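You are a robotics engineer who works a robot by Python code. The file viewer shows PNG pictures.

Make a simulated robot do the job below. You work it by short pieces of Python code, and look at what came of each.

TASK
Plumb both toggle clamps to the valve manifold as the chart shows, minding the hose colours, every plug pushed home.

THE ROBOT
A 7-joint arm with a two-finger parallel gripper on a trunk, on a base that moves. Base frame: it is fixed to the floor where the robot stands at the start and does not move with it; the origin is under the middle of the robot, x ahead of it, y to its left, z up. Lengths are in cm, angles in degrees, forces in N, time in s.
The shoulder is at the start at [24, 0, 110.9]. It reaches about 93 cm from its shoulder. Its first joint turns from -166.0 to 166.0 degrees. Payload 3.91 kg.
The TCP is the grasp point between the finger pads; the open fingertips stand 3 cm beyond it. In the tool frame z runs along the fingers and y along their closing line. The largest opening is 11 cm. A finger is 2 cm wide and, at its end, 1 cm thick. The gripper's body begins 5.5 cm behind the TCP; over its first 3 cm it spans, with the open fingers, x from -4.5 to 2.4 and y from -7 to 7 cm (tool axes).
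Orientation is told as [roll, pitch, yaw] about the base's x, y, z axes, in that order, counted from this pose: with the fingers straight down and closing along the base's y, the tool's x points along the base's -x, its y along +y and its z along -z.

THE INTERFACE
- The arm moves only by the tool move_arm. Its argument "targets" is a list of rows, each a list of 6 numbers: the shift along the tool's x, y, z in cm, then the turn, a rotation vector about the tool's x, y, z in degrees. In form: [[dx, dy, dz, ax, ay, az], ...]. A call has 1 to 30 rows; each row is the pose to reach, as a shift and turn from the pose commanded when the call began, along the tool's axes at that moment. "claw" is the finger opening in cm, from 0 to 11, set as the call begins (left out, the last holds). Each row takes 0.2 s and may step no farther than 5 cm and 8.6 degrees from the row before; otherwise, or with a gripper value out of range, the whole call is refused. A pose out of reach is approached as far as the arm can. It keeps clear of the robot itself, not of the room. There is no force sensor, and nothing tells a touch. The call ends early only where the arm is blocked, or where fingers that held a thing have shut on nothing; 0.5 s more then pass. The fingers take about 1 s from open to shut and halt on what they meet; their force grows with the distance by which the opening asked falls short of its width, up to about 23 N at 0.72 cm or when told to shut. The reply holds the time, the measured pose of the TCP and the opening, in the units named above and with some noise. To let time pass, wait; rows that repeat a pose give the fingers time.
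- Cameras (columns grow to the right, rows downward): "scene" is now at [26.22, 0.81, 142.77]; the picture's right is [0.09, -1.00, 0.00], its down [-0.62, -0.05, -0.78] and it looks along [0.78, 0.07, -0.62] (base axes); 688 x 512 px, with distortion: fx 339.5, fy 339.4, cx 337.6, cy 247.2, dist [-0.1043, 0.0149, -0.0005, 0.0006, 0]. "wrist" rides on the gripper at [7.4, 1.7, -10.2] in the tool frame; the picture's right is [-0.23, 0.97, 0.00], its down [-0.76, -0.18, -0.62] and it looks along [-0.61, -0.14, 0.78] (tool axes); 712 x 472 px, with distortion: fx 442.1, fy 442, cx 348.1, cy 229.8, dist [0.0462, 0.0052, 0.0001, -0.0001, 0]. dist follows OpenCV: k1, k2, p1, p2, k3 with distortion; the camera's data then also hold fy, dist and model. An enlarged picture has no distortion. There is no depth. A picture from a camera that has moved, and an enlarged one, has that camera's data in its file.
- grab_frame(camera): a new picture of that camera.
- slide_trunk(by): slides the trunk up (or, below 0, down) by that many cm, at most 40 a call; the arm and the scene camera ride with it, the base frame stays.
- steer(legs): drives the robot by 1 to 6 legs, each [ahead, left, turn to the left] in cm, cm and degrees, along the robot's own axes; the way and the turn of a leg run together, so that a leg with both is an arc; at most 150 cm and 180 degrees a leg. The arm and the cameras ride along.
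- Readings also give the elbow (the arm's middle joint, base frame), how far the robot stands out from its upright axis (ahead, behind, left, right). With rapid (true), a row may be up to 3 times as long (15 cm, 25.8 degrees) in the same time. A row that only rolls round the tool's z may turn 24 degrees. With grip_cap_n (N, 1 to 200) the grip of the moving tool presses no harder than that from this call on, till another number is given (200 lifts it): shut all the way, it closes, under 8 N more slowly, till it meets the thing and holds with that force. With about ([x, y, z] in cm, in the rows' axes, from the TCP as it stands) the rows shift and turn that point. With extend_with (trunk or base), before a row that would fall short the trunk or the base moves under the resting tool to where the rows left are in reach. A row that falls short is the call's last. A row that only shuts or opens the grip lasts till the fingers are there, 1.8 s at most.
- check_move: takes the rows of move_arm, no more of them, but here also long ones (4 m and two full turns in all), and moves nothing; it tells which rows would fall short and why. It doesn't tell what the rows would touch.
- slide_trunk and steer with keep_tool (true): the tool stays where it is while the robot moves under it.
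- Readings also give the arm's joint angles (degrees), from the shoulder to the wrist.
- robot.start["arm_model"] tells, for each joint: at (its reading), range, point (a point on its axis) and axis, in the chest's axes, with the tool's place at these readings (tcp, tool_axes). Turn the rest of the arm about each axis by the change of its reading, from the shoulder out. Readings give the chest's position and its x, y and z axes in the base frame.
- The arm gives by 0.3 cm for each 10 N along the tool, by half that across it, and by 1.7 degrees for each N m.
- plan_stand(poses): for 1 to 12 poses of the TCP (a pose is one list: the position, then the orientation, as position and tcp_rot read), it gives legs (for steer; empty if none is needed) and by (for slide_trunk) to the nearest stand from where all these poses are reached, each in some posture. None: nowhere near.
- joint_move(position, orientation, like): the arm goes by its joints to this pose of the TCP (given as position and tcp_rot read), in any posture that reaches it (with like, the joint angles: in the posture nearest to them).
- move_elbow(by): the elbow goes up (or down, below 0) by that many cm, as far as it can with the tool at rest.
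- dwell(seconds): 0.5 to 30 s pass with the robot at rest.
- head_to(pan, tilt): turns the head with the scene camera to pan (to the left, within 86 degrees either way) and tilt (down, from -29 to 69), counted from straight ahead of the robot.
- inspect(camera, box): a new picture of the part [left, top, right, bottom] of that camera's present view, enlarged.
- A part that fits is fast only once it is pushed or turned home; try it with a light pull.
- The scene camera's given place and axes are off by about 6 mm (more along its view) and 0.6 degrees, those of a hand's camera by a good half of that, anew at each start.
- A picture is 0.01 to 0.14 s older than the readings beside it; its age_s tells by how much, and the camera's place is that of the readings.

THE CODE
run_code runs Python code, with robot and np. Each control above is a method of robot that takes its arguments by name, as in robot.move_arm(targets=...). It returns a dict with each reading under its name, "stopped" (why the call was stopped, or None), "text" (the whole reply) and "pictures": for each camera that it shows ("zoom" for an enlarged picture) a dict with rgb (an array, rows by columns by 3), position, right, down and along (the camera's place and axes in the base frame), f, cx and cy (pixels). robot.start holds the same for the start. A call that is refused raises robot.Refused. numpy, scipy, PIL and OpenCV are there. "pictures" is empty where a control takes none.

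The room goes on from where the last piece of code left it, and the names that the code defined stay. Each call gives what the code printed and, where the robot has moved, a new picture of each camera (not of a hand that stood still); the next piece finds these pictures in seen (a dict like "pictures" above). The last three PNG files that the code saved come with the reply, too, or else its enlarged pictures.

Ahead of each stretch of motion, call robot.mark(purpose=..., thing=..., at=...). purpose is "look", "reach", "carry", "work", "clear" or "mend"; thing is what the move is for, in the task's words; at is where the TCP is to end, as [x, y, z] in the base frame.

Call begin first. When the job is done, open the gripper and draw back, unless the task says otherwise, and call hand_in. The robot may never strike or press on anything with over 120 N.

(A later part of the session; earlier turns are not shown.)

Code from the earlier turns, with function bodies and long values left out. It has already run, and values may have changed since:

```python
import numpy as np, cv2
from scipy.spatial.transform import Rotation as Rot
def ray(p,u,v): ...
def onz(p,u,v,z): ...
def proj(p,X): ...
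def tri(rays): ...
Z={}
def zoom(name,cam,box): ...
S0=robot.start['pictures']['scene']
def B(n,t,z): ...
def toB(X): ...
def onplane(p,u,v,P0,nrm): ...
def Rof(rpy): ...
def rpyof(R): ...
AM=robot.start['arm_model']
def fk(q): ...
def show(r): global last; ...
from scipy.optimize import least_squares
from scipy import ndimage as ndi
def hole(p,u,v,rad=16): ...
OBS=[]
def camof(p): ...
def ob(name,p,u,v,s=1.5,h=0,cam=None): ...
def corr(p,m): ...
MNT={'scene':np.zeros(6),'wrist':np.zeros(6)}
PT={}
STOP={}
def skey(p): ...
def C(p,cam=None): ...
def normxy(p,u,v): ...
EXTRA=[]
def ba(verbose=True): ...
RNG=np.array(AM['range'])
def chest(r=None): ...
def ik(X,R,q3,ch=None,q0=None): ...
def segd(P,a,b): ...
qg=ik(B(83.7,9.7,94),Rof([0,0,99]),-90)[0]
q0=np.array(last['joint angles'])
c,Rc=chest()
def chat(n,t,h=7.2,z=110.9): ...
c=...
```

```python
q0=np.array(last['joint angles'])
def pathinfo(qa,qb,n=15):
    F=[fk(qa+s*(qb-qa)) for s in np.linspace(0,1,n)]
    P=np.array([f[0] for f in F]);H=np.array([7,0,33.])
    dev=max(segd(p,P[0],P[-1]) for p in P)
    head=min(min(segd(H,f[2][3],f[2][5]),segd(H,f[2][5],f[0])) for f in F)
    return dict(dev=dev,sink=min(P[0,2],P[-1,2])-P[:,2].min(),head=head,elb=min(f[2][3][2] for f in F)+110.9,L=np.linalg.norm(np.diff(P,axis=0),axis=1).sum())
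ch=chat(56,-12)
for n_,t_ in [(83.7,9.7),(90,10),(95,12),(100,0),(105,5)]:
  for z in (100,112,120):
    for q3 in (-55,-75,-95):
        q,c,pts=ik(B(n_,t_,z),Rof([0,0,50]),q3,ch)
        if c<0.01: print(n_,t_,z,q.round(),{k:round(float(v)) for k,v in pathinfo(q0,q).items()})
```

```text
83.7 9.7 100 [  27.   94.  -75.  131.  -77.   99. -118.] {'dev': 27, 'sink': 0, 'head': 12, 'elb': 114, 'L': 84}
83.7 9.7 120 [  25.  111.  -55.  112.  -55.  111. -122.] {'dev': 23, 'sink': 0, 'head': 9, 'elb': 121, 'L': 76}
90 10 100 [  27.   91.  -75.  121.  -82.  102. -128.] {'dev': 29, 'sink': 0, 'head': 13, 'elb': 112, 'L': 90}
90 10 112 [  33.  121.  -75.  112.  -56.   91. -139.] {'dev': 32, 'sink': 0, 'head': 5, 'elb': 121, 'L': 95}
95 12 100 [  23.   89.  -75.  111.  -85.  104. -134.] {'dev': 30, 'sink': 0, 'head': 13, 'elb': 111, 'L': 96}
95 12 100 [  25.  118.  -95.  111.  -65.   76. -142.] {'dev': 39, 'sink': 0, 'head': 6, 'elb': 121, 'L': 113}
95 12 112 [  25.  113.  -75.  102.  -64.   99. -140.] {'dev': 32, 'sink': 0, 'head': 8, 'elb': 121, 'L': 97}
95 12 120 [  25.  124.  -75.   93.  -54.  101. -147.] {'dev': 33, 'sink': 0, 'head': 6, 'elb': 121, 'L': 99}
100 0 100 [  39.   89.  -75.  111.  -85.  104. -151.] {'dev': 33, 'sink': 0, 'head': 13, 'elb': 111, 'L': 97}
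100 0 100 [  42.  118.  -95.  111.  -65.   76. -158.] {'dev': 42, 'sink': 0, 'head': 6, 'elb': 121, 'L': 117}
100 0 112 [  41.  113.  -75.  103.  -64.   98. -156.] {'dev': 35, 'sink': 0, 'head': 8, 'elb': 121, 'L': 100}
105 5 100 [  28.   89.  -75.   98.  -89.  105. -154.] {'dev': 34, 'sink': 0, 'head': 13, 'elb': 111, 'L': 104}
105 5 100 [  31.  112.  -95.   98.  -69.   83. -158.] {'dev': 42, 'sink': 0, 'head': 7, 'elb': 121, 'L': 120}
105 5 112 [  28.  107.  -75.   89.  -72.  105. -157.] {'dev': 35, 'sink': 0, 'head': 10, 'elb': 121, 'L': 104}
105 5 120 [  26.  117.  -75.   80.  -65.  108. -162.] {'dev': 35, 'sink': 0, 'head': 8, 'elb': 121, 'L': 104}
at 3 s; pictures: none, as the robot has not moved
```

```python
def legto(n,t,h):
    x,y,h0=last['robot x, y, heading'];hh=np.radians(h)
    d=(B(n,t,0)-24.05*np.array([np.cos(hh),np.sin(hh),0]))[:2]-[x,y]
    a=np.radians((h0+h)/2);k=np.sinc(np.radians(h-h0)/2/np.pi)
    return [float((d[0]*np.cos(a)+d[1]*np.sin(a))/k),float((-d[0]*np.sin(a)+d[1]*np.cos(a))/k),float(h-h0)]
leg=legto(56.3,-11.8,6.9);print(leg)
show(robot.steer(legs=[leg]))
q0=np.array(last['joint angles'])
for z in (98,):
  qg,c,pts=ik(B(83.7,9.7,z),Rof([0,0,97]),-90);print(qg,c,pts[3])
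  for q2,q4,q3 in [(75,80,0),(80,70,0),(75,70,-20),(80,80,-20),(78,90,-15),(80,70,-30)]:
    qm=np.array([5,q2,q3,q4,q3*1.1,112,-45.]);c_,Rc=chest();p,Rr,pts=fk(qm)
    print(qm,toB(Rc@p+c_),[{k:round(float(v)) for k,v in pathinfo(a,b).items()} for a,b in((q0,qm),(qm,qg))])
```

```text
[7.275291826827664, -15.204132292945676, 0.0]
stop None t 5.5 tcpB [ 68.62 -40.44 117.43] rot [0.0, 0.0, 7.1] w 11.0 
  q [3.2, 102.8, 49.3, 122.5, 54.5, 114.6, 41.5] elbowB [ 90.51 -17.23 121.24] base [33.73, -8.56, 7.1] chest [47.4, -6.67, 110.93]
[  29.36  120.22  -90.    131.16  -66.42   70.72 -172.  ] 0.0036872175691148685 [ 85.   -24.81 129.05]
[  5.  75.   0.  80.   0. 112. -45.] [ 89.68 -15.57 137.23] [{'dev': 9, 'sink': 0, 'head': 30, 'elb': 105, 'L': 44}, {'dev': 23, 'sink': 0, 'head': 31, 'elb': 105, 'L': 73}]
[  5.  80.   0.  70.   0. 112. -45.] [ 92.86 -15.85 140.42] [{'dev': 10, 'sink': 0, 'head': 31, 'elb': 108, 'L': 48}, {'dev': 24, 'sink': 0, 'head': 33, 'elb': 108, 'L': 76}]
[  5.  75. -20.  70. -22. 112. -45.] [ 96.9    2.52 131.92] [{'dev': 16, 'sink': 0, 'head': 26, 'elb': 105, 'L': 66}, {'dev': 16, 'sink': 0, 'head': 36, 'elb': 105, 'L': 53}]
[  5.  80. -20.  80. -22. 112. -45.] [ 89.41   2.81 135.18] [{'dev': 14, 'sink': 0, 'head': 22, 'elb': 108, 'L': 61}, {'dev': 14, 'sink': 0, 'head': 36, 'elb': 108, 'L': 51}]
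[  5.   78.  -15.   90.  -16.5 112.  -45. ] [ 84.22  -1.57 135.23] [{'dev': 11, 'sink': 0, 'head': 22, 'elb': 107, 'L': 53}, {'dev': 16, 'sink': 0, 'head': 33, 'elb': 107, 'L': 54}]
[  5.  80. -30.  70. -33. 112. -45.] [ 96.14  10.12 129.25] [{'dev': 19, 'sink': 0, 'head': 22, 'elb': 108, 'L': 75}, {'dev': 11, 'sink': 0, 'head': 36, 'elb': 108, 'L': 44}]
at 5 s; pictures: scene, wrist
```

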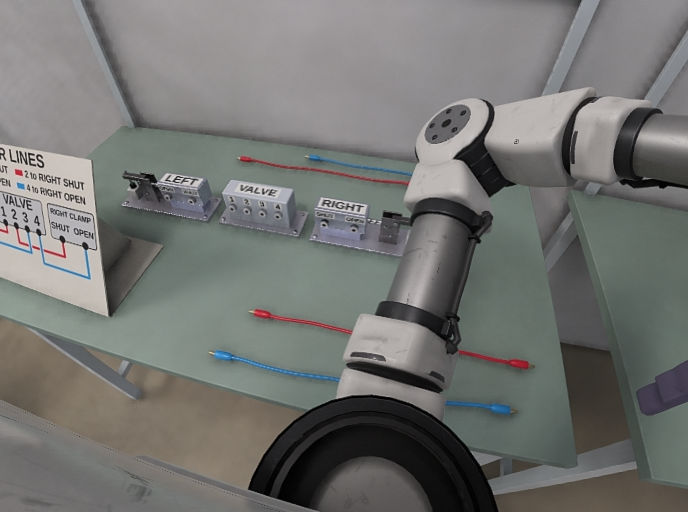

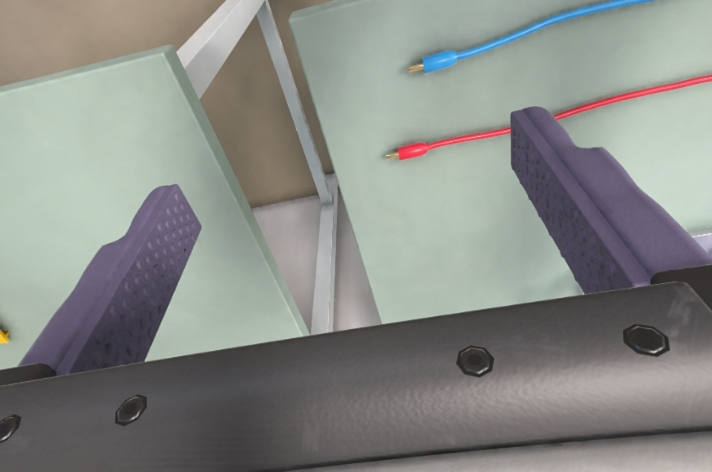

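```python
S2=seen['scene'];W2=seen['wrist']
def zat(name,cam,X,w=100,ref=None):
    ref=ref or CUR[cam];u,v=proj(C(ref,cam),X);H,Wd=ref['rgb'].shape[:2];h=w*H/Wd
    l=min(max(u-w/2,0),Wd-w);t=min(max(v-h/2,0),H-h)
    p=zoom(name,cam,[round(l),round(t),round(l+w),int(t+h)]);p['_cam']=cam;return p
CUR=dict(seen)
p=zat('v2','scene',(PT['V2']+PT['V3'])/2)
for k in ('V1','V2','V3','V4'):
    uv=proj(C(p),PT[k]);ob(k,p,*uv,h=18);print(k,uv,OBS[-1][3:5])
p=zat('l2','scene',(PT['LO']+PT['LS'])/2)
for k in ('LO','LS'):
    uv=proj(C(p),PT[k]);ob(k,p,*uv,h=18);print(k,uv,OBS[-1][3:5])
for k in('RS','RO'):
    o=[o for o in OBS if o[0]==k][0];PT[k]=onz(C(o[1]),o[3],o[4],90.1)
p=zat('r2','scene',(PT['RO']+PT['RS'])/2)
for k in ('RO','RS'):
    uv=proj(C(p),PT[k]);ob(k,p,*uv,h=18);print(k,uv,OBS[-1][3:5])
def ik(X,R,q3,ch=None):
    c,Rc=ch or chest(); Xc=Rc.T@(X-c);Rt=Rc.T@R;best=None
    az=-np.degrees(np.arctan2(Xc[1],Xc[0]-10));s=np.sign(q3)
    for q7 in (0,120,-120):
        x0=np.array([az-s*40,100,80,-s*90,-85,q7]);idx=[0,1,3,4,5,6]
        x0=np.clip(x0,RNG[idx,0]+1,RNG[idx,1]-1)
        def f(x):
            q=np.insert(x,2,q3);p,Rr,_=fk(q)
            return np.r_[p-Xc,20*Rot.from_matrix(Rr@Rt.T).as_rotvec()]
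        res=least_squares(f,x0,bounds=(RNG[idx,0],RNG[idx,1]))
        if best is None or res.cost<best.cost-1e-6:best=res
        if best.cost<1e-4:break
    q=np.insert(best.x,2,q3);return q,best.cost,toB(fk(q)[2]@Rc.T+c)
qg,c,pts=ik(B(83.7,9.7,98),Rof([0,0,99]),-80);print(qg,c,pts[3])
from scipy.optimize import minimize
def cost(qm):
    a,b=pathinfo(q0,qm,7),pathinfo(qm,qg,7)
    pen=sum(max(0,i['dev']-16)+max(0,23-i['head'])+max(0,103-i['elb'])+max(0,i['sink']-2) for i in(a,b))
    return a['L']+b['L']+0.15*(np.linalg.norm(qm-q0)+np.linalg.norm(qm-qg))+10*pen
import time
for x0 in ([5,80,-20,80,60,0,20],[5,80,-20,90,0,100,20],[5,80,20,90,80,-40,20],[5,80,0,70,20,-100,20]):
    t0=time.time();r=minimize(cost,x0,method='SLSQP',bounds=list(zip(RNG[:,0]+4,RNG[:,1]-4)),options=dict(maxiter=40,eps=.2))
    c_,Rc=chest();p,Rr,pts=fk(r.x)
    print(r.x.round(),round(r.fun),toB(Rc@p+c_),[{k:round(float(v)) for k,v in pathinfo(a,b).items()} for a,b in((q0,r.x),(r.x,qg))],time.time()-t0)
```

```text
V1 [198.17 232.65] (np.float64(197.28813559322035), np.float64(234.60593220338984))
V2 [300.57 250.63] (np.float64(299.73966942148763), np.float64(252.69834710743802))
V3 [404.61 268.63] (np.float64(403.63157894736844), np.float64(270.80161943319837))
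V4 [509.82 287.07] (np.float64(508.85770750988144), np.float64(289.5098814229249))
LO [272.67 245.88] (np.float64(272.67692307692306), np.float64(246.92820512820512))
LS [434.57 274.55] (np.float64(434.8606965174129), np.float64(275.8805970149254))
RO [445.77 276.24] (np.float64(444.3322033898305), np.float64(279.87118644067795))
RS [241.83 240.76] (np.float64(240.71527777777777), np.float64(244.07986111111111))
[ 27.36  97.27 -80.   131.12 102.06 -92.66  12.79] 1.1223809819063286e-25 [ 89.41 -25.93 116.1 ]
[-16.  73. -34. 113.  51.  14.  20.] 297 [ 75.97  21.77 152.53] [{'dev': 23, 'sink': 0, 'head': 23, 'elb': 103, 'L': 92}, {'dev': 19, 'sink': 0, 'head': 41, 'elb': 103, 'L': 73}] 0.5844857692718506
[-18.  73. -25.  79. -22.  97.  20.] 220 [ 82.56  21.04 133.75] [{'dev': 17, 'sink': 0, 'head': 23, 'elb': 103, 'L': 76}, {'dev': 17, 'sink': 0, 'head': 43, 'elb': 103, 'L': 87}] 1.8743681907653809
[ -1.  72.  -6. 130.  91. -43.  20.] 315 [ 74.73   6.53 149.82] [{'dev': 28, 'sink': 0, 'head': 22, 'elb': 103, 'L': 91}, {'dev': 16, 'sink': 0, 'head': 27, 'elb': 103, 'L': 65}] 0.9288680553436279
[-41.  72.  -6. 129.  38. -58.  20.] 312 [ 71.38  22.09 151.69] [{'dev': 27, 'sink': 0, 'head': 23, 'elb': 103, 'L': 99}, {'dev': 16, 'sink': 0, 'head': 28, 'elb': 103, 'L': 70}] 1.2460591793060303
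at 5 s; pictures: 033_zoom.png, 034_zoom.png, 035_zoom.png
```

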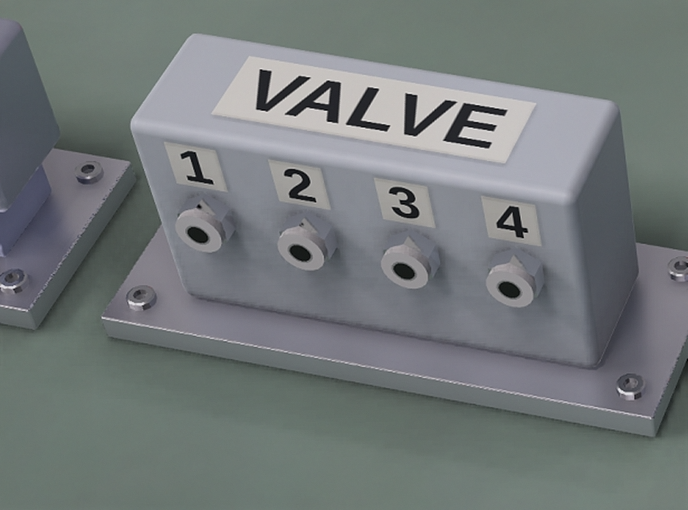

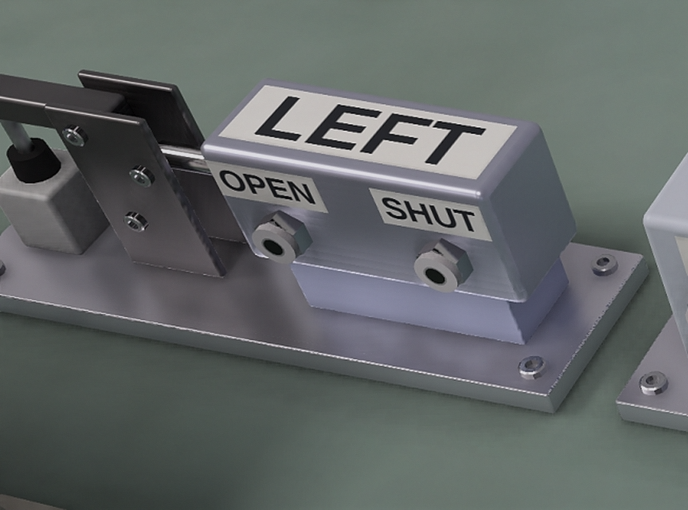

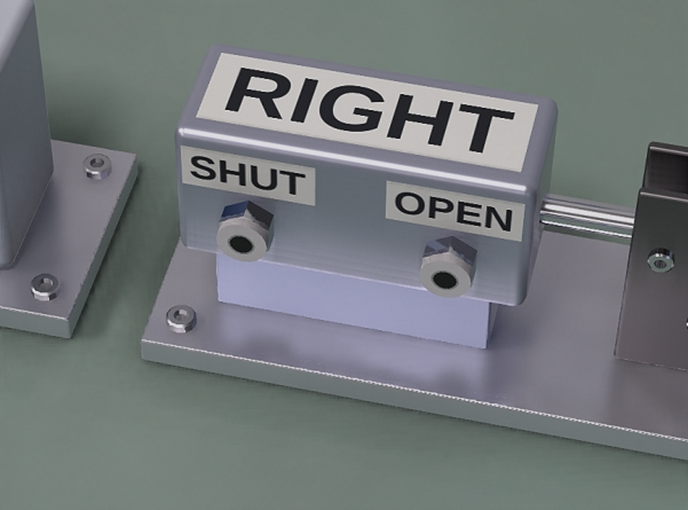

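```python
ob('vbL','v2',108,336);ob('vbR','v2',654,436);ob('lbR','l2',554,413);ob('rbL','r2',143,359);ob('rbL','r0',101,447)
ba()
CHP=np.array([[75.5+s*14.9,t,84.5+s*26.5] for s in np.linspace(0,1,16) for t in np.arange(38.5,80,2)])
c_,Rc=chest()
def chartclr(qa,qb,n=11):
    d=99
    for s in np.linspace(0,1,n):
        p,Rr,pts=fk(qa+s*(qb-qa))
        P=toB(np.array([p,(p+pts[5])/2,pts[5]])@Rc.T+c_)
        d=min(d,np.linalg.norm(P[:,None]-CHP[None],axis=2).min())
    return d
qg,c,pts=ik(B(83.7,8,100),Rof([0,0,99]),-80);print(qg,c,pts[3])
def cost2(qm): return cost(qm)+10*max(0,20-min(chartclr(qm,qg,7),chartclr(q0,qm,3)))
r=minimize(cost2,[-18,73,-25,79,-22,97,20],method='SLSQP',bounds=list(zip(RNG[:,0]+4,RNG[:,1]-4)),options=dict(maxiter=60,eps=.2))
qm=r.x.round();print(qm,[{k:round(float(v),1) for k,v in pathinfo(a,b,25).items()} for a,b in((q0,qm),(qm,qg))],chartclr(q0,qm),chartclr(qm,qg,25))
for a,b in((q0,qm),(qm,qg)):
  for s in np.linspace(0,1,7):
    p,Rr,pts=fk(a+s*(b-a));print(toB(Rc@p+c_),toB(Rc@pts[3]+c_),toB(Rc@pts[5]+c_))
zat('p2','scene',(PT['rL_tip']+PT['bL_rear'])/2,110);zat('c2','scene',(PT['rR_tip']+PT['bR_rear'])/2,110);zat('cw2','wrist',(PT['rR_tip']+PT['bR_rear'])/2,190)
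```

```text
chi2 12.1 dof 47 
mount [[ 0.19 -0.13 -1.18  0.06  0.43 -0.25]
 [ 0.05 -0.14  0.18  0.14  0.08 -0.04]] 
sd [[0.25 0.3  0.37 0.19 0.17 0.2 ]
 [0.22 0.22 0.34 0.22 0.22 0.22]] 
stop rms [0.   0.   0.   0.01 0.   0.01]
V1 [104.11  24.51  90.16] [0.33 0.27 0.41]
V2 [104.15  20.91  90.16] [0.32 0.27 0.4 ]
V3 [104.19  17.31  90.16] [0.32 0.27 0.4 ]
V4 [104.22  13.71  90.17] [0.32 0.27 0.4 ]
LO [103.95  41.28  90.16] [0.35 0.3  0.43]
LS [104.01  34.89  90.14] [0.34 0.29 0.42]
RS [104.27   3.29  90.2 ] [0.34 0.27 0.41]
RO [104.31  -3.11  90.23] [0.35 0.27 0.41]
rL_tip [83.55 12.67 85.41] [0.29 0.26 0.4 ]
rL_rear [83.71  8.23 85.24] [0.3  0.25 0.4 ]
bL_tip [73.97 16.3  85.44] [0.25 0.25 0.37]
bL_rear [74.28 11.88 85.29] [0.26 0.25 0.37]
rR_tip [ 85.07 -40.36  85.16] [0.37 0.32 0.39]
rR_rear [ 84.88 -35.79  85.23] [0.35 0.3  0.37]
bR_tip [ 76.51 -36.66  85.18] [0.31 0.29 0.35]
bR_rear [ 76.22 -32.09  85.29] [0.3  0.28 0.33]
vbL [103.63  29.02  84.72] [0.37 0.3  0.44]
vbR [103.84   9.12  84.73] [0.36 0.28 0.43]
lbR [103.42  31.7   84.57] [0.37 0.31 0.45]
chtop [ 90.36  38.59 111.04] [0.55 0.5  0.5 ]
rbL [103.54   6.52  84.73] [0.38 0.28 0.45]
[ 32.2  106.66 -80.   132.1  108.97 -86.06   8.81] 1.4521705611537808e-19 [ 87.04 -27.98 121.84]
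[-16.  72. -23.  80. -18.  89.  20.] [{'dev': 16.5, 'sink': 0.0, 'head': 23.2, 'elb': 102.9, 'L': 75.7}, {'dev': 16.7, 'sink': 0.0, 'head': 39.5, 'elb': 102.9, 'L': 87.6}] 31.10334992814878 11.398367138839221
[ 68.58 -40.49 117.54] [ 90.57 -17.23 121.15] [ 68.58 -40.46 138.04]
[ 68.38 -38.06 124.77] [ 91.49 -14.77 118.51] [ 75.69 -35.34 143.73]
[ 70.02 -32.81 132.68] [ 92.04 -12.14 115.71] [ 83.49 -27.64 147.25]
[ 73.44 -24.07 139.67] [ 92.18  -9.41 112.73] [ 91.12 -17.76 147.9 ]
[ 77.93 -11.83 143.82] [ 91.85  -6.68 109.58] [ 97.65  -6.4  145.28]
[ 82.3    3.07 143.36] [ 91.03  -4.04 106.29] [102.26   5.46 139.33]
[ 85.19  18.86 137.21] [ 89.7   -1.6  102.89] [104.4   16.75 130.38]
[ 85.19  18.86 137.21] [ 89.7   -1.6  102.89] [104.4   16.75 130.38]
[ 83.76  17.61 147.92] [ 91.41  -5.8  106.21] [ 99.33  14.78 134.89]
[ 84.31  21.59 152.5 ] [ 92.26 -10.33 109.49] [ 94.24  13.86 136.31]
[ 86.31  29.26 147.47] [ 92.24 -14.99 112.7 ] [ 89.97  13.47 134.92]
[ 88.46  33.24 132.  ] [ 91.33 -19.6  115.84] [ 86.93  12.81 131.28]
[ 88.34  25.97 112.41] [ 89.58 -23.99 118.88] [ 85.02  11.14 126.18]
[ 83.7   8.  100. ] [ 87.04 -27.98 121.84] [ 83.7    8.01 120.5 ]
at 5 s; pictures: 036_zoom.png, 037_zoom.png, 038_zoom.png
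```

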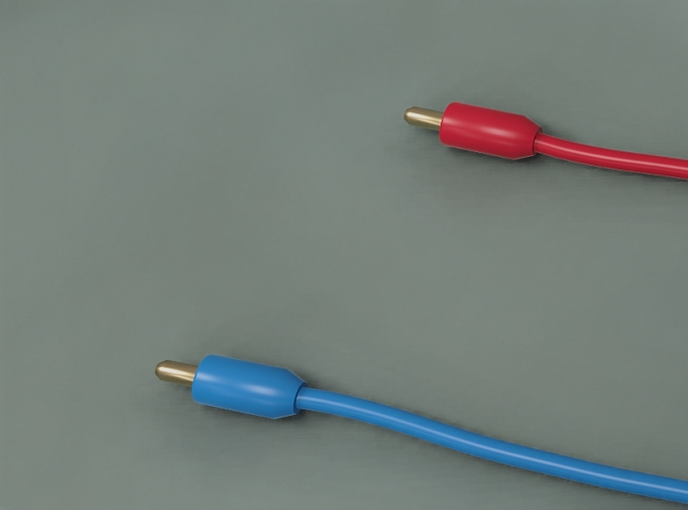

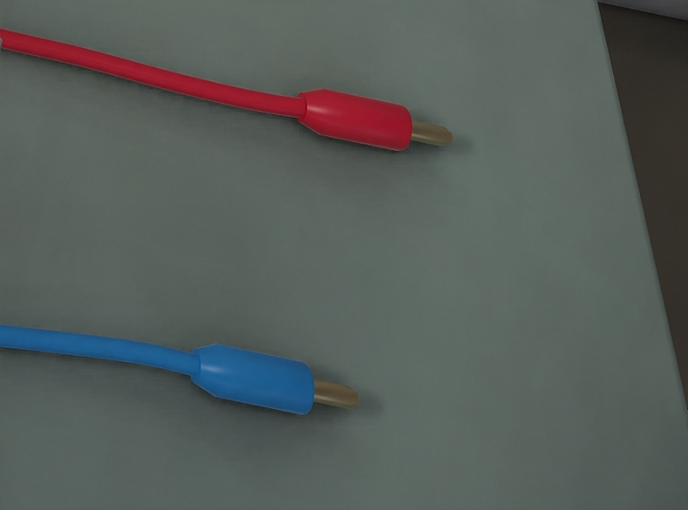

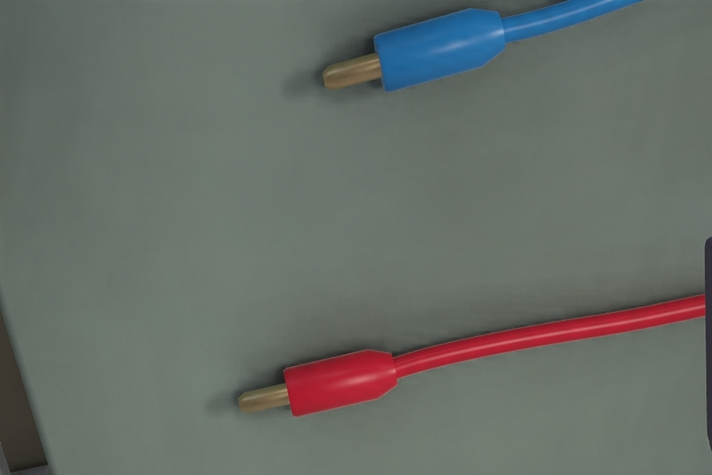

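```python
ob('rL_tip','p2',404,115);ob('rL_rear','p2',538,142);ob('bL_tip','p2',155,369);ob('bL_rear','p2',300,398)
ob('rR_tip','c2',453,137);ob('rR_rear','c2',303,107);ob('bR_tip','c2',359,399);ob('bR_rear','c2',197,367)
ob('rR_tip','cw2',238,403);ob('rR_rear','cw2',395,367);ob('bR_tip','cw2',322,79);ob('bR_rear','cw2',503,30)
ba(False)
qg,c,pts=ik(B(83.7,5,101),Rof([0,0,99]),-80);print(qg,c,pts[3])
def cost2(qm):
    a,b=pathinfo(q0,qm,7),pathinfo(qm,qg,7)
    pen=sum(max(0,i['dev']-18)**2+max(0,22-i['head'])**2+max(0,100-i['elb'])**2 for i in(a,b))
    return a['L']+b['L']+0.15*(np.linalg.norm(qm-q0)+np.linalg.norm(qm-qg))+10*pen+5*max(0,18-chartclr(qm+(qg-qm)*.65,qm+(qg-qm)*.9,4))**2
for x0 in ([-5,70,-25,79,-22,97,20],[5,70,-25,60,-22,80,20]):
  r=minimize(cost2,x0,method='SLSQP',bounds=list(zip(RNG[:,0]+4,RNG[:,1]-4)),options=dict(maxiter=60,eps=.02))
  qm=r.x.round();print(qm,[{k:round(float(v),1) for k,v in pathinfo(a,b,25).items()} for a,b in((q0,qm),(qm,qg))],chartclr(q0,qm),chartclr(qm,qg,25))
for a,b in((q0,qm),(qm,qg)):
  for s in np.linspace(0,1,7):
    p,Rr,pts=fk(a+s*(b-a));print(toB(Rc@p+c_),toB(Rc@pts[3]+c_),toB(Rc@pts[5]+c_))
```

```text
chi2 18.6 dof 71 
mount [[ 0.06 -0.13 -1.23  0.05  0.47 -0.19]
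 [ 0.07 -0.2   0.25  0.15  0.11  0.03]] 
sd [[0.22 0.27 0.34 0.16 0.13 0.17]
 [0.22 0.21 0.31 0.21 0.21 0.18]] 
stop rms [0.   0.01 0.   0.02 0.01 0.01]
[ 40.01 114.92 -80.   134.54 114.71 -79.44   2.54] 5.566246170761277e-20 [ 83.2  -30.79 126.66]
[  9.  68. -34.  87. -12.  86.  21.] [{'dev': 18.3, 'sink': 0.0, 'head': 21.4, 'elb': 100.1, 'L': 72.1}, {'dev': 18.5, 'sink': 0.0, 'head': 36.1, 'elb': 100.1, 'L': 82.7}] 36.77253037315668 16.031343203322184
[  8.  68. -33.  87. -12.  82.  21.] [{'dev': 18.6, 'sink': 0.0, 'head': 21.3, 'elb': 100.2, 'L': 73.5}, {'dev': 18.2, 'sink': 0.0, 'head': 36.1, 'elb': 100.2, 'L': 81.9}] 37.147655116394475 16.044710534185647
[ 68.58 -40.49 117.54] [ 90.57 -17.23 121.15] [ 68.58 -40.46 138.04]
[ 66.19 -38.71 125.06] [ 91.33 -17.15 118.16] [ 73.77 -35.59 143.85]
[ 66.52 -33.83 133.17] [ 91.87 -16.95 114.95] [ 80.72 -29.05 147.17]
[ 70.05 -25.76 140.02] [ 92.12 -16.67 111.52] [ 88.74 -21.41 147.22]
[ 76.46 -15.03 143.49] [ 92.04 -16.32 107.88] [ 96.89 -13.34 143.6 ]
[ 84.56  -2.73 141.86] [ 91.55 -15.93 104.08] [104.11  -5.51 136.36]
[ 92.52   9.59 134.23] [ 90.6  -15.54 100.19] [109.43   1.46 125.97]
[ 92.52   9.59 134.23] [ 90.6  -15.54 100.19] [109.43   1.46 125.97]
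[ 90.54  10.74 144.63] [ 91.31 -18.6  104.7 ] [103.72   2.76 131.12]
[ 90.81  16.01 148.64] [ 91.16 -21.67 109.26] [ 98.02   4.46 133.31]
[ 92.28  23.59 143.43] [ 90.19 -24.57 113.79] [ 92.99   6.07 132.81]
[ 92.94  27.08 129.07] [ 88.48 -27.15 118.24] [ 89.     6.99 130.17]
[ 90.5   20.55 111.68] [ 86.1  -29.26 122.55] [ 86.01   6.73 126.13]
[ 83.7   5.  101. ] [ 83.2  -30.79 126.66] [ 83.7    5.01 121.5 ]
at 5 s; pictures: none, as the robot has not moved
```

```python
qm=np.array([9,68,-34,87,-12,86,21.])
qg,c,pts=ik(B(83.7,5.5,101),Rof([0,0,99]),-78.5);print(qg,pathinfo(qm,qg,25),chartclr(qm,qg,25))
p,Rr,_=fk(qm)
fl=lambda v:[float(x) for x in v]
robot.mark(purpose='reach',thing='left plug of the front red hose',at=fl(B(83.7,9.7,87.7)))
show(robot.joint_move(position=fl(Rc@p+c_),orientation=fl(rpyof(Rc@Rr)),like=fl(qm)))
if last['stopped'] is None and np.abs(np.array(last['joint angles'])-qm).max()<8:
    show(robot.joint_move(position=fl(B(83.7,5.5,101)),orientation=[0,0,99],like=fl(qg)))
    print(last['text'])
```

```text
[ 37.95 109.97 -78.5  134.08 112.2  -84.09   5.1 ] {'dev': np.float64(18.60343096392382), 'sink': np.float64(0.0), 'head': np.float64(37.60963704350397), 'elb': np.float64(100.12520653419965), 'L': np.float64(81.67380098724924)} 15.83513827250399
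Traceback (most recent call last):
  File "code16", line 7, in <module>
    show(robot.joint_move(position=fl(Rc@p+c_),orientation=fl(rpyof(Rc@Rr)),like=fl(qm)))
         ~~~~~~~~~~~~~~~~^^^^^^^^^^^^^^^^^^^^^^^^^^^^^^^^^^^^^^^^^^^^^^^^^^^^^^^^^^^^^^^
Refused: it found no way there; nothing moved
at 5 s; pictures: scene, wrist
```

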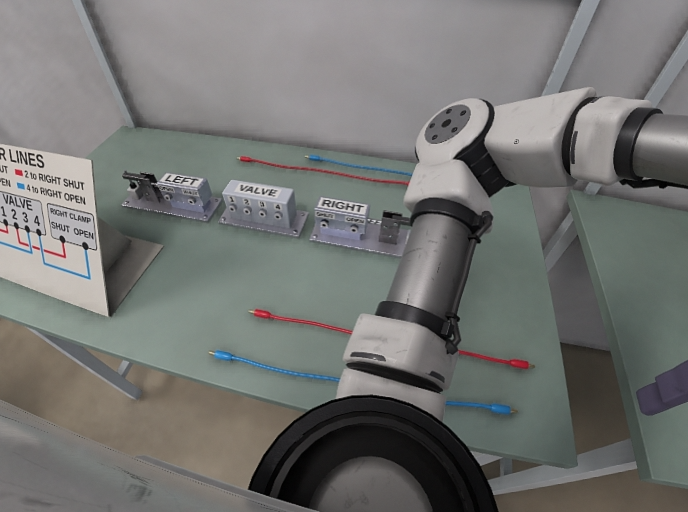

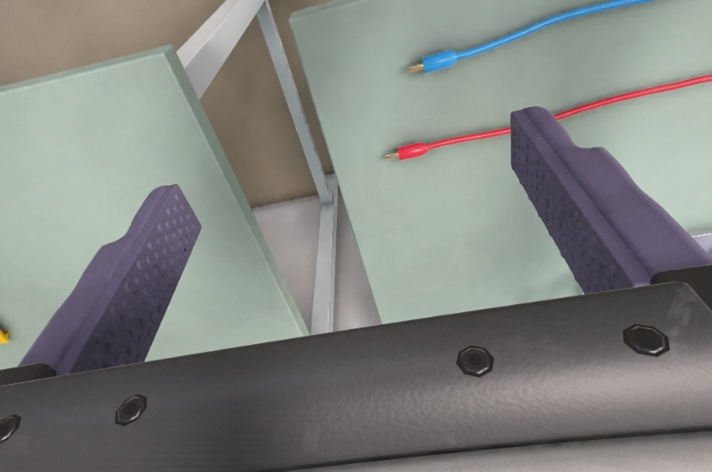

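```python
PTS=np.array(AM['point']);AX=np.array(AM['axis']);AX/=np.linalg.norm(AX,axis=1)[:,None];AT=np.array(AM['at'])
KS=[np.array([[0,-a[2],a[1]],[a[2],0,-a[0]],[-a[1],a[0],0]]) for a in AX]
def fkv(Q):
    n=len(Q);Rm=np.tile(np.eye(3),(n,1,1));t=np.zeros((n,3));pts=[]
    for i in range(7):
        pts.append(Rm@PTS[i]+t);a=np.radians(Q[:,i]-AT[i])[:,None,None]
        Ri=np.eye(3)+np.sin(a)*KS[i]+(1-np.cos(a))*(KS[i]@KS[i])
        t=t+np.einsum('nij,nj->ni',Rm,PTS[i]-Ri@PTS[i]);Rm=Rm@Ri
    return Rm@np.array(AM['tcp'])+t,np.stack(pts,1)
def pinfo(a,b,n=13):
    s=np.linspace(0,1,n)[:,None];P,J=fkv(a+s*(b-a));H=np.array([7,0,33.])
    body=np.concatenate([P,J[:,5],(P+J[:,5])/2,(J[:,3]+J[:,5])/2,(J[:,3]+3*J[:,5])/4]);bb=toB(body@Rc.T+c_)
    return dict(dev=np.linalg.norm(P-(P[0]+s*(P[-1]-P[0])),axis=1).max(),sink=min(P[0,2],P[-1,2])-P[:,2].min(),head=np.linalg.norm(body-H,axis=1).min(),elb=J[:,3,2].min()+110.9,
      L=np.linalg.norm(np.diff(P,axis=0),axis=1).sum(),chart=np.linalg.norm(bb-[90.4,38.6,111],axis=1).min(),nmax=bb[:,0].max(),zmin=bb[:,2].min())
def costk(x):
    Q=[q0]+list(x.reshape(-1,7))+[qg];c=0
    for a,b in zip(Q,Q[1:]):
        i=pinfo(a,b)
        c+=i['L']+0.15*np.linalg.norm(a-b)+5*(max(0,i['dev']-16)**2+max(0,25-i['head'])**2+max(0,101-i['elb'])**2+max(0,18-i['chart'])**2+max(0,i['nmax']-124)**2+max(0,i['sink']-2)**2+max(0,101-i['zmin'])**2)
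    return c
sols=[]
for x0 in (qm,np.r_[(q0+2*qm)/3,(qm+qg)/2],np.r_[[5,80,-10,70,-20,112,30],[0,75,-50,80,20,0,20]],np.r_[[0,75,20,60,70,30,30],[0,75,-30,60,60,-70,20]]):
    r=minimize(costk,x0,method='L-BFGS-B',bounds=list(zip(RNG[:,0]+4,RNG[:,1]-4))*(len(x0)//7),options=dict(maxiter=80,eps=.01))
    Q=[q0]+list(r.x.round().reshape(-1,7))+[qg];sols.append(Q);print(round(r.fun))
    for a,b in zip(Q,Q[1:]):print('  ',b.round(),toB(Rc@fk(b)[0]+c_).round(),{k:round(float(v),1) for k,v in pinfo(a,b,25).items()})
```

```text
612
   [ -3.  70. -62. 124.  81.  66.  22.] [ 78.  16. 140.] {'dev': 21.4, 'sink': 0.0, 'head': 21.7, 'elb': 100.1, 'L': 77.8, 'chart': 24.4, 'nmax': 86.1, 'zmin': 110.1}
   [ 38. 110. -78. 134. 112. -84.   5.] [ 84.   6. 101.] {'dev': 22.7, 'sink': 0.0, 'head': 37.6, 'elb': 100.1, 'L': 68.0, 'chart': 17.1, 'nmax': 86.3, 'zmin': 101.0}
158
   [ 24.  70. -38. 118.  50. 108.  30.] [ 79. -18. 134.] {'dev': 10.0, 'sink': 0.0, 'head': 24.9, 'elb': 101.2, 'L': 37.3, 'chart': 47.4, 'nmax': 93.6, 'zmin': 116.0}
   [ 75.  73. -81. 143.  65.  48.  19.] [ 84.  -5. 130.] {'dev': 6.8, 'sink': 0.0, 'head': 24.8, 'elb': 100.9, 'L': 20.9, 'chart': 47.4, 'nmax': 93.6, 'zmin': 106.7}
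   [ 38. 110. -78. 134. 112. -84.   5.] [ 84.   6. 101.] {'dev': 16.0, 'sink': 0.3, 'head': 34.3, 'elb': 100.9, 'L': 48.3, 'chart': 24.3, 'nmax': 91.2, 'zmin': 100.7}
158
   [ 26.  70. -39. 117.  45. 111.  32.] [ 79. -18. 132.] {'dev': 10.2, 'sink': 0.0, 'head': 24.8, 'elb': 101.2, 'L': 37.1, 'chart': 48.2, 'nmax': 94.6, 'zmin': 115.7}
   [ 76.  73. -84. 143.  60.  51.  21.] [ 83.  -5. 129.] {'dev': 6.5, 'sink': 0.0, 'head': 24.9, 'elb': 100.7, 'L': 20.2, 'chart': 47.9, 'nmax': 94.6, 'zmin': 105.9}
   [ 38. 110. -78. 134. 112. -84.   5.] [ 84.   6. 101.] {'dev': 16.1, 'sink': 0.5, 'head': 34.3, 'elb': 100.7, 'L': 47.7, 'chart': 24.5, 'nmax': 91.5, 'zmin': 100.5}
161
   [ 18.  69. -29. 124.  63.  91.  33.] [ 78. -21. 140.] {'dev': 9.5, 'sink': 0.0, 'head': 24.9, 'elb': 100.9, 'L': 37.5, 'chart': 49.0, 'nmax': 89.2, 'zmin': 117.0}
   [ 74.  71. -54. 143. 110. -31.  13.] [ 89.  -1. 125.] {'dev': 16.1, 'sink': 0.0, 'head': 24.9, 'elb': 100.9, 'L': 46.4, 'chart': 42.1, 'nmax': 89.2, 'zmin': 112.3}
   [ 38. 110. -78. 134. 112. -84.   5.] [ 84.   6. 101.] {'dev': 7.4, 'sink': 0.0, 'head': 36.0, 'elb': 101.1, 'L': 29.1, 'chart': 30.5, 'nmax': 89.0, 'zmin': 101.0}
at 5 s; pictures: none, as the robot has not moved
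```

```python
robot.mark(purpose='reach',thing='left plug of the front red hose',at=fl(B(83.7,9.7,87.7)))
for q in sols[1][1:]:
    p,Rr,_=fk(q)
    show(robot.joint_move(position=fl(Rc@p+c_),orientation=fl(rpyof(Rc@Rr)),like=fl(q)))
    if last['stopped'] is not None or np.abs(np.array(last['joint angles'])-q).max()>10: break
print(last['text'])
```

```text
Traceback (most recent call last):
  File "code18", line 5, in <module>
    show(robot.joint_move(position=fl(Rc@p+c_),orientation=fl(rpyof(Rc@Rr)),like=fl(q)))
         ~~~~~~~~~~~~~~~~^^^^^^^^^^^^^^^^^^^^^^^^^^^^^^^^^^^^^^^^^^^^^^^^^^^^^^^^^^^^^^
Refused: it found no way there; nothing moved
at 5 s; pictures: scene, wrist
```

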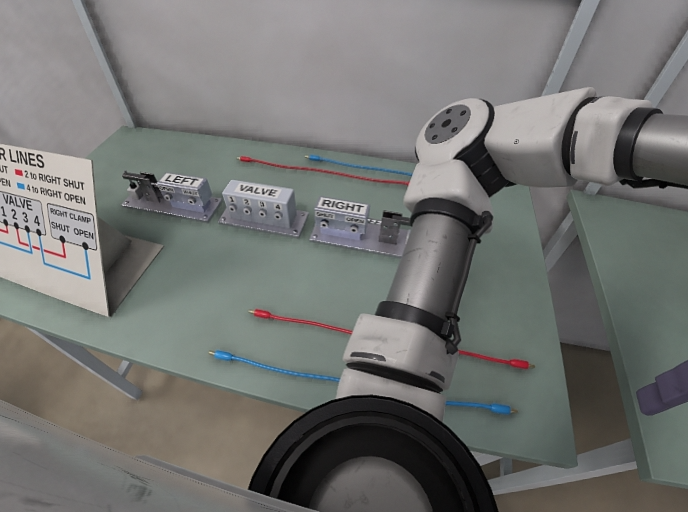

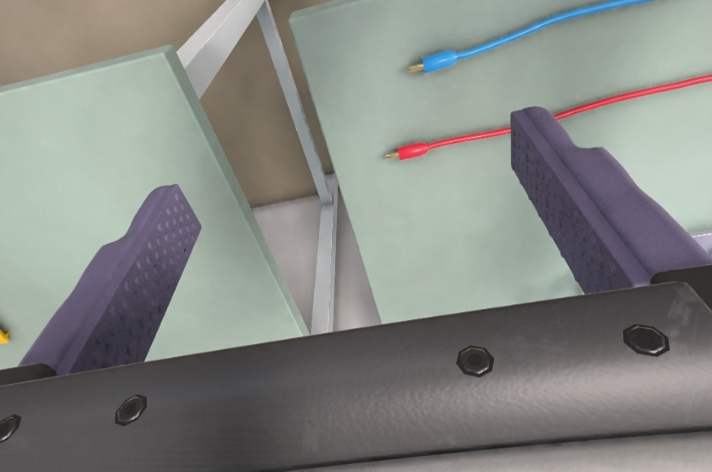

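```python
def jm(q):
    c_,Rc=chest();p,Rr,_=fk(q)
    try:
        show(robot.joint_move(position=fl(Rc@p+c_),orientation=fl(rpyof(Rc@Rr)),like=fl(q)));print(last['text'][:300]);return True
    except robot.Refused as e:
        print('refused',np.round(q),toB(Rc@p+c_),rpyof(Rc@Rr),e);return False
q1=sols[1][1].copy()
for q in (np.array([30,72,-45,110,50,85,30.]),q0+0.6*(q1-q0)):
    if jm(q):break
```

```text
refused [ 30.  72. -45. 110.  50.  85.  30.] [ 84.6  -12.6  141.14] [-132.27   23.68  -79.03] it found no way there; nothing moved
stop None t 8.2 tcpB [ 69.21 -30.67 134.1 ] rot [-55.0, 27.0, -17.8] w 11.0 
  q [-60.1, 114.3, 41.3, 119.8, -3.8, 72.7, 106.7] elbowB [ 74.14  14.15 128.22] base [33.74, -8.59, 7.1] chest [47.41, -6.68, 110.88]
clock: 8.2
position: [72.51, -21.75, 134.1]
tcp_rot: [-55.0, 27.0, -17.8]
gripper_width: 11.0
joint angles: [-60.1, 114.3, 41.3, 119.8, -3.8, 72.7, 106.7]
elbow: [71.78, 23.33, 128.22]
trunk travel left (down, up): [-62.4, 5.8]
robot x, y, heading: [33.74, -8.59, 7.1]
stands out: [54.9, 34.0, 34.0,
at 8 s; pictures: scene, wrist
```

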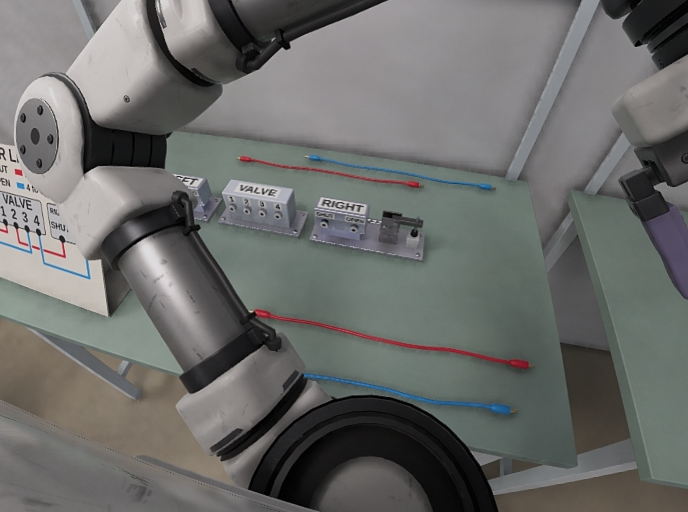

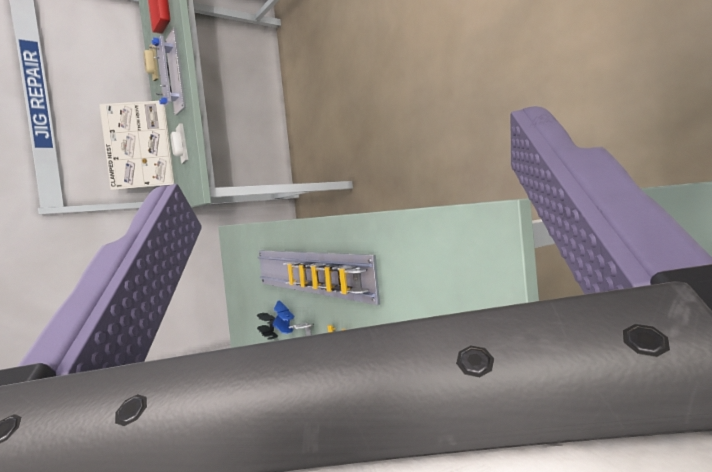

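```python
CUR=dict(seen)
zoom('bkL','scene',[230,130,340,212]);zoom('bkR','scene',[395,150,505,232]);zoom('rc','scene',[335,190,445,272])
CMD=[np.array(last['position']),Rof(last['tcp_rot'])]
def rows(poses,base=None):
    X0,Rb=base or CMD
    return [fl(np.r_[Rb.T@(X-X0),np.degrees(Rot.from_matrix(Rb.T@R).as_rotvec())]) for X,R in poses]
def qpath(Q,step=(4.5,8.0)):
    c_,Rc=chest();out=[];
    D=np.concatenate([a+np.linspace(0,1,80)[1:,None]*(b-a) for a,b in zip(Q,Q[1:])])
    F=[fk(Q[0])]+[fk(q) for q in D]
    d=np.r_[0,np.cumsum([max(np.linalg.norm(a[0]-b[0])/step[0],np.degrees(Rot.from_matrix(a[1].T@b[1]).magnitude())/step[1]) for a,b in zip(F,F[1:])])]
    n=int(np.ceil(d[-1]));D=np.vstack([Q[0],D])
    for s in np.linspace(0,d[-1],n+1)[1:]:
        q=np.array([np.interp(s,d,D[:,j]) for j in range(7)]);p,R,_=fk(q);out.append((Rc@p+c_,Rc@R))
    return out
q0=np.array(last['joint angles']);XG=B(83.7,6.5,98)
for q3 in (95,-85):
    q,c,pts=ik(XG,Rof([0,0,99]),q3);print(q,c,pts[3],{k:round(float(v),1) for k,v in pinfo(q0,q,25).items()},len(qpath([q0,q])))
    P=qpath([q0,q],(9,16));print(len(P))
    for sg in(1,-1):
        ex=[(XG,Rof([0,0,99+sg*30*k])) for k in range(1,min(12,31-len(P)))]
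        print(sg,robot.check_move(targets=rows(P+ex))['text'])
```

```text
[-102.    124.     95.    131.75 -116.7   -66.33 -113.56] 2.420330730981045 [ 53.44  17.51 130.76] {'dev': 32.5, 'sink': 0.0, 'head': 25.2, 'elb': 128.1, 'L': 97.9, 'chart': 31.9, 'nmax': 106.7, 'zmin': 96.3} 52
26
1 would fall short: row 12, 13, 14, 15, 16, 17, 29, 30 (row 12: joint 7 at its end (1 is at the shoulder); short by 0.9 cm and 77.0 degrees; another posture of the arm reaches the last pose; with extend_with the robot looks for a place from which the rows are in reach)
-1 would fall short: row 12, 13, 14, 15, 16, 17 (row 12: joint 7 at its end (1 is at the shoulder); short by 0.9 cm and 77.0 degrees; another posture of the arm reaches the last pose; with extend_with the robot looks for a place from which the rows are in reach)
[ 35.55 112.46 -85.   134.51 109.67 -77.86   5.95] 7.699609059019993e-25 [ 85.18 -29.06 124.92] {'dev': 57.9, 'sink': 0.0, 'head': 8.5, 'elb': 124.9, 'L': 164.7, 'chart': 18.5, 'nmax': 84.4, 'zmin': 98.0} 37
19
1 would fall short: row 2, 3, 4, 5, 6, 7, 8, 9, 10, 11, 12, 13, 14, 15, 16, 17, 18, 19, 20, 21, 22, 23, 24, 25, 26, 27, 28, 29, 30 (row 2: the arm would meet the robot's body; short by 2.1 cm and 4.0 degrees; another posture of the arm reaches the last pose; with extend_with the robot looks for a place from which the rows are in reach)
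-1 would fall short: row 2, 3, 4, 5, 6, 7, 8, 9, 10, 11, 12, 13, 14, 15, 16, 17, 18, 19, 20, 21, 22, 23, 24, 25, 26, 27, 28, 29, 30 (row 2: the arm would meet the robot's body; short by 2.1 cm and 4.0 degrees; another posture of the arm reaches the last pose; with extend_with the robot looks for a place from which the rows are in reach)
at 8 s; pictures: scene, wrist, 046_zoom.png, 047_zoom.png, 048_zoom.png
```

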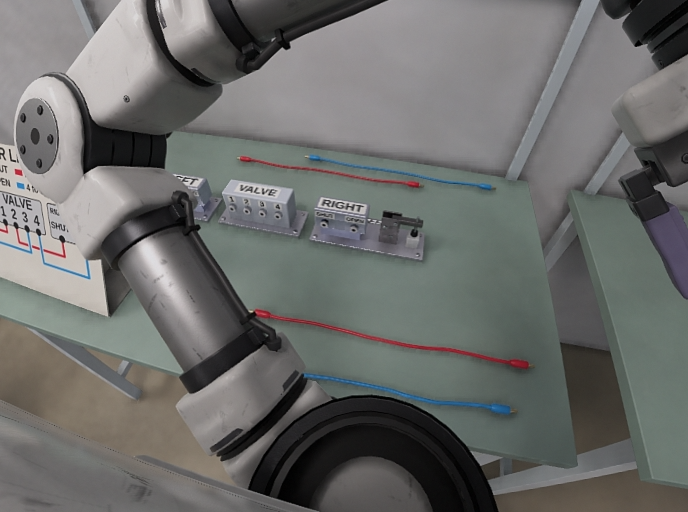

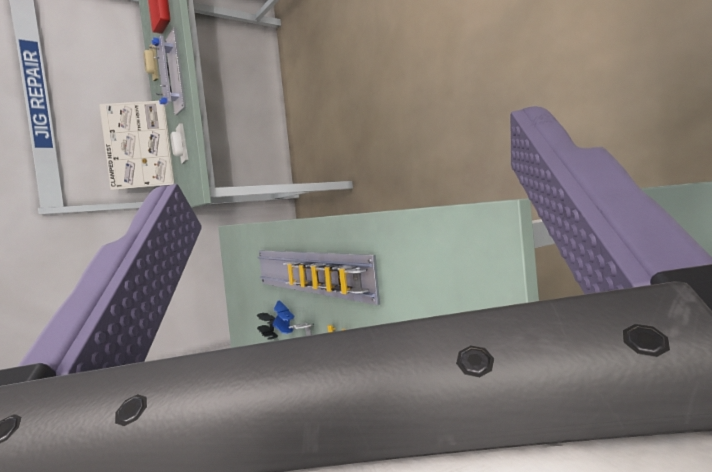

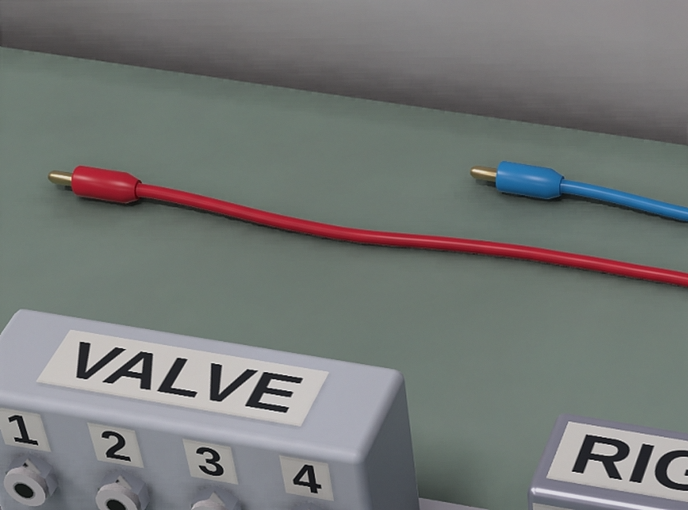

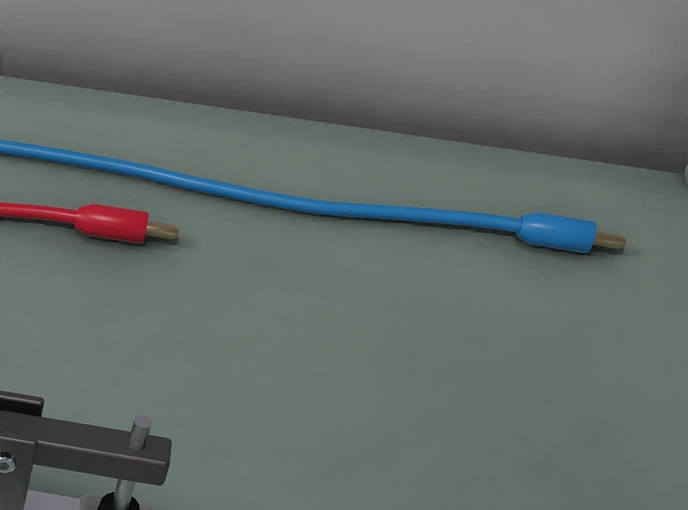

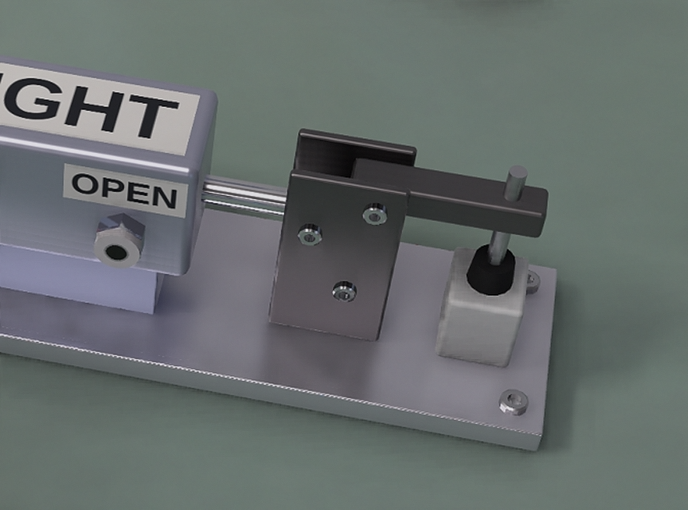

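```python
XG=B(83.7,5.5,100)
for q3 in (75,78,80,83,86):
    q,c,pts=ik(XG,Rof([0,0,99]),q3);print(q,round(c,3),pts[3])
qg=ik(XG,Rof([0,0,99]),80)[0]
lo=RNG[:,0]+12;hi=RNG[:,1]-12
def costk(x):
    Q=[q0]+list(x.reshape(-1,7))+[qg];c=0
    for a,b in zip(Q,Q[1:]):
        i=pinfo(a,b)
        c+=i['L']+0.15*np.linalg.norm(a-b)+5*(max(0,i['dev']-15)**2+max(0,28-pinfo(a+.4*(b-a),b,4)['head'])**2+max(0,113-i['elb'])**2+max(0,20-i['chart'])**2+max(0,i['nmax']-124)**2+max(0,i['sink']-2)**2+max(0,99.5-i['zmin'])**2)
    return c+5*max(0,x[5]+20)**2
sols=[]
for x0 in ((q0+qg)/2,np.array([-80,100,60,120,-20,-25,0.]),np.array([-80,100,60,120,-100,-25,0.])):
    r=minimize(costk,x0,method='L-BFGS-B',bounds=list(zip(lo,hi))*(len(x0)//7),options=dict(maxiter=80,eps=.01))
    Q=[q0]+list(r.x.round().reshape(-1,7))+[qg];sols.append(Q);print(round(r.fun))
    for a,b in zip(Q,Q[1:]):print('  ',b.round(),toB(Rc@fk(b)[0]+c_).round(),{k:round(float(v),1) for k,v in pinfo(a,b,25).items()})
print(robot.check_move(targets=rows([(B(80,-15,115),Rof([0,0,30])),(XG,Rof([0,0,99])),(B(83.7,9.7,87.7),Rof([0,0,99])),(B(74.2,13.4,87.7),Rof([0,0,101])),(B(80,1,87.7),Rof([0,0,101]))]))['text'])
```

```text
[-101.59   96.39   75.    134.58 -105.15  -96.04 -126.53] 0.0 [ 52.43  23.05 115.8 ]
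[-103.48  104.13   78.    134.58 -108.39  -88.42 -124.23] 0.0 [ 51.52  22.   120.38]
[-104.58  109.57   80.    134.58 -110.85  -83.2  -122.37] 0.0 [ 51.13  20.92 123.51]
[-105.95  117.94   83.    134.58 -115.02  -75.4  -119.01] 0.0 [ 50.93  18.77 128.13]
[-106.09  124.     86.    134.16 -118.5   -69.88 -115.9 ] 0.056 [ 51.4   16.94 131.22]
133
   [-96. 102.  69. 135. -77. -20. -39.] [102.  -9. 121.] {'dev': 15.0, 'sink': 0.0, 'head': 25.2, 'elb': 119.6, 'L': 53.0, 'chart': 35.5, 'nmax': 101.7, 'zmin': 121.0}
   [-105.  110.   80.  135. -111.  -83. -122.] [ 84.   6. 100.] {'dev': 5.9, 'sink': 0.0, 'head': 36.7, 'elb': 119.6, 'L': 34.3, 'chart': 33.8, 'nmax': 101.8, 'zmin': 100.1}
133
   [-96. 103.  69. 135. -77. -20. -39.] [102. -10. 121.] {'dev': 15.0, 'sink': 0.0, 'head': 25.2, 'elb': 120.2, 'L': 53.0, 'chart': 35.8, 'nmax': 101.7, 'zmin': 121.0}
   [-105.  110.   80.  135. -111.  -83. -122.] [ 84.   6. 100.] {'dev': 5.9, 'sink': 0.0, 'head': 36.4, 'elb': 120.2, 'L': 34.3, 'chart': 33.8, 'nmax': 101.8, 'zmin': 100.1}
133
   [-96. 102.  69. 135. -77. -20. -39.] [102.  -9. 121.] {'dev': 15.0, 'sink': 0.0, 'head': 25.2, 'elb': 119.6, 'L': 53.0, 'chart': 35.5, 'nmax': 101.7, 'zmin': 121.0}
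   [-105.  110.   80.  135. -111.  -83. -122.] [ 84.   6. 100.] {'dev': 5.9, 'sink': 0.0, 'head': 36.7, 'elb': 119.6, 'L': 34.3, 'chart': 33.8, 'nmax': 101.8, 'zmin': 100.1}
would fall short: row 4 (row 4: the arm would meet the robot's body; short by 3.1 cm and 1.0 degrees; another posture of the arm reaches the last pose; with extend_with the robot looks for a place from which the rows are in reach)
at 8 s; pictures: scene, wrist
```

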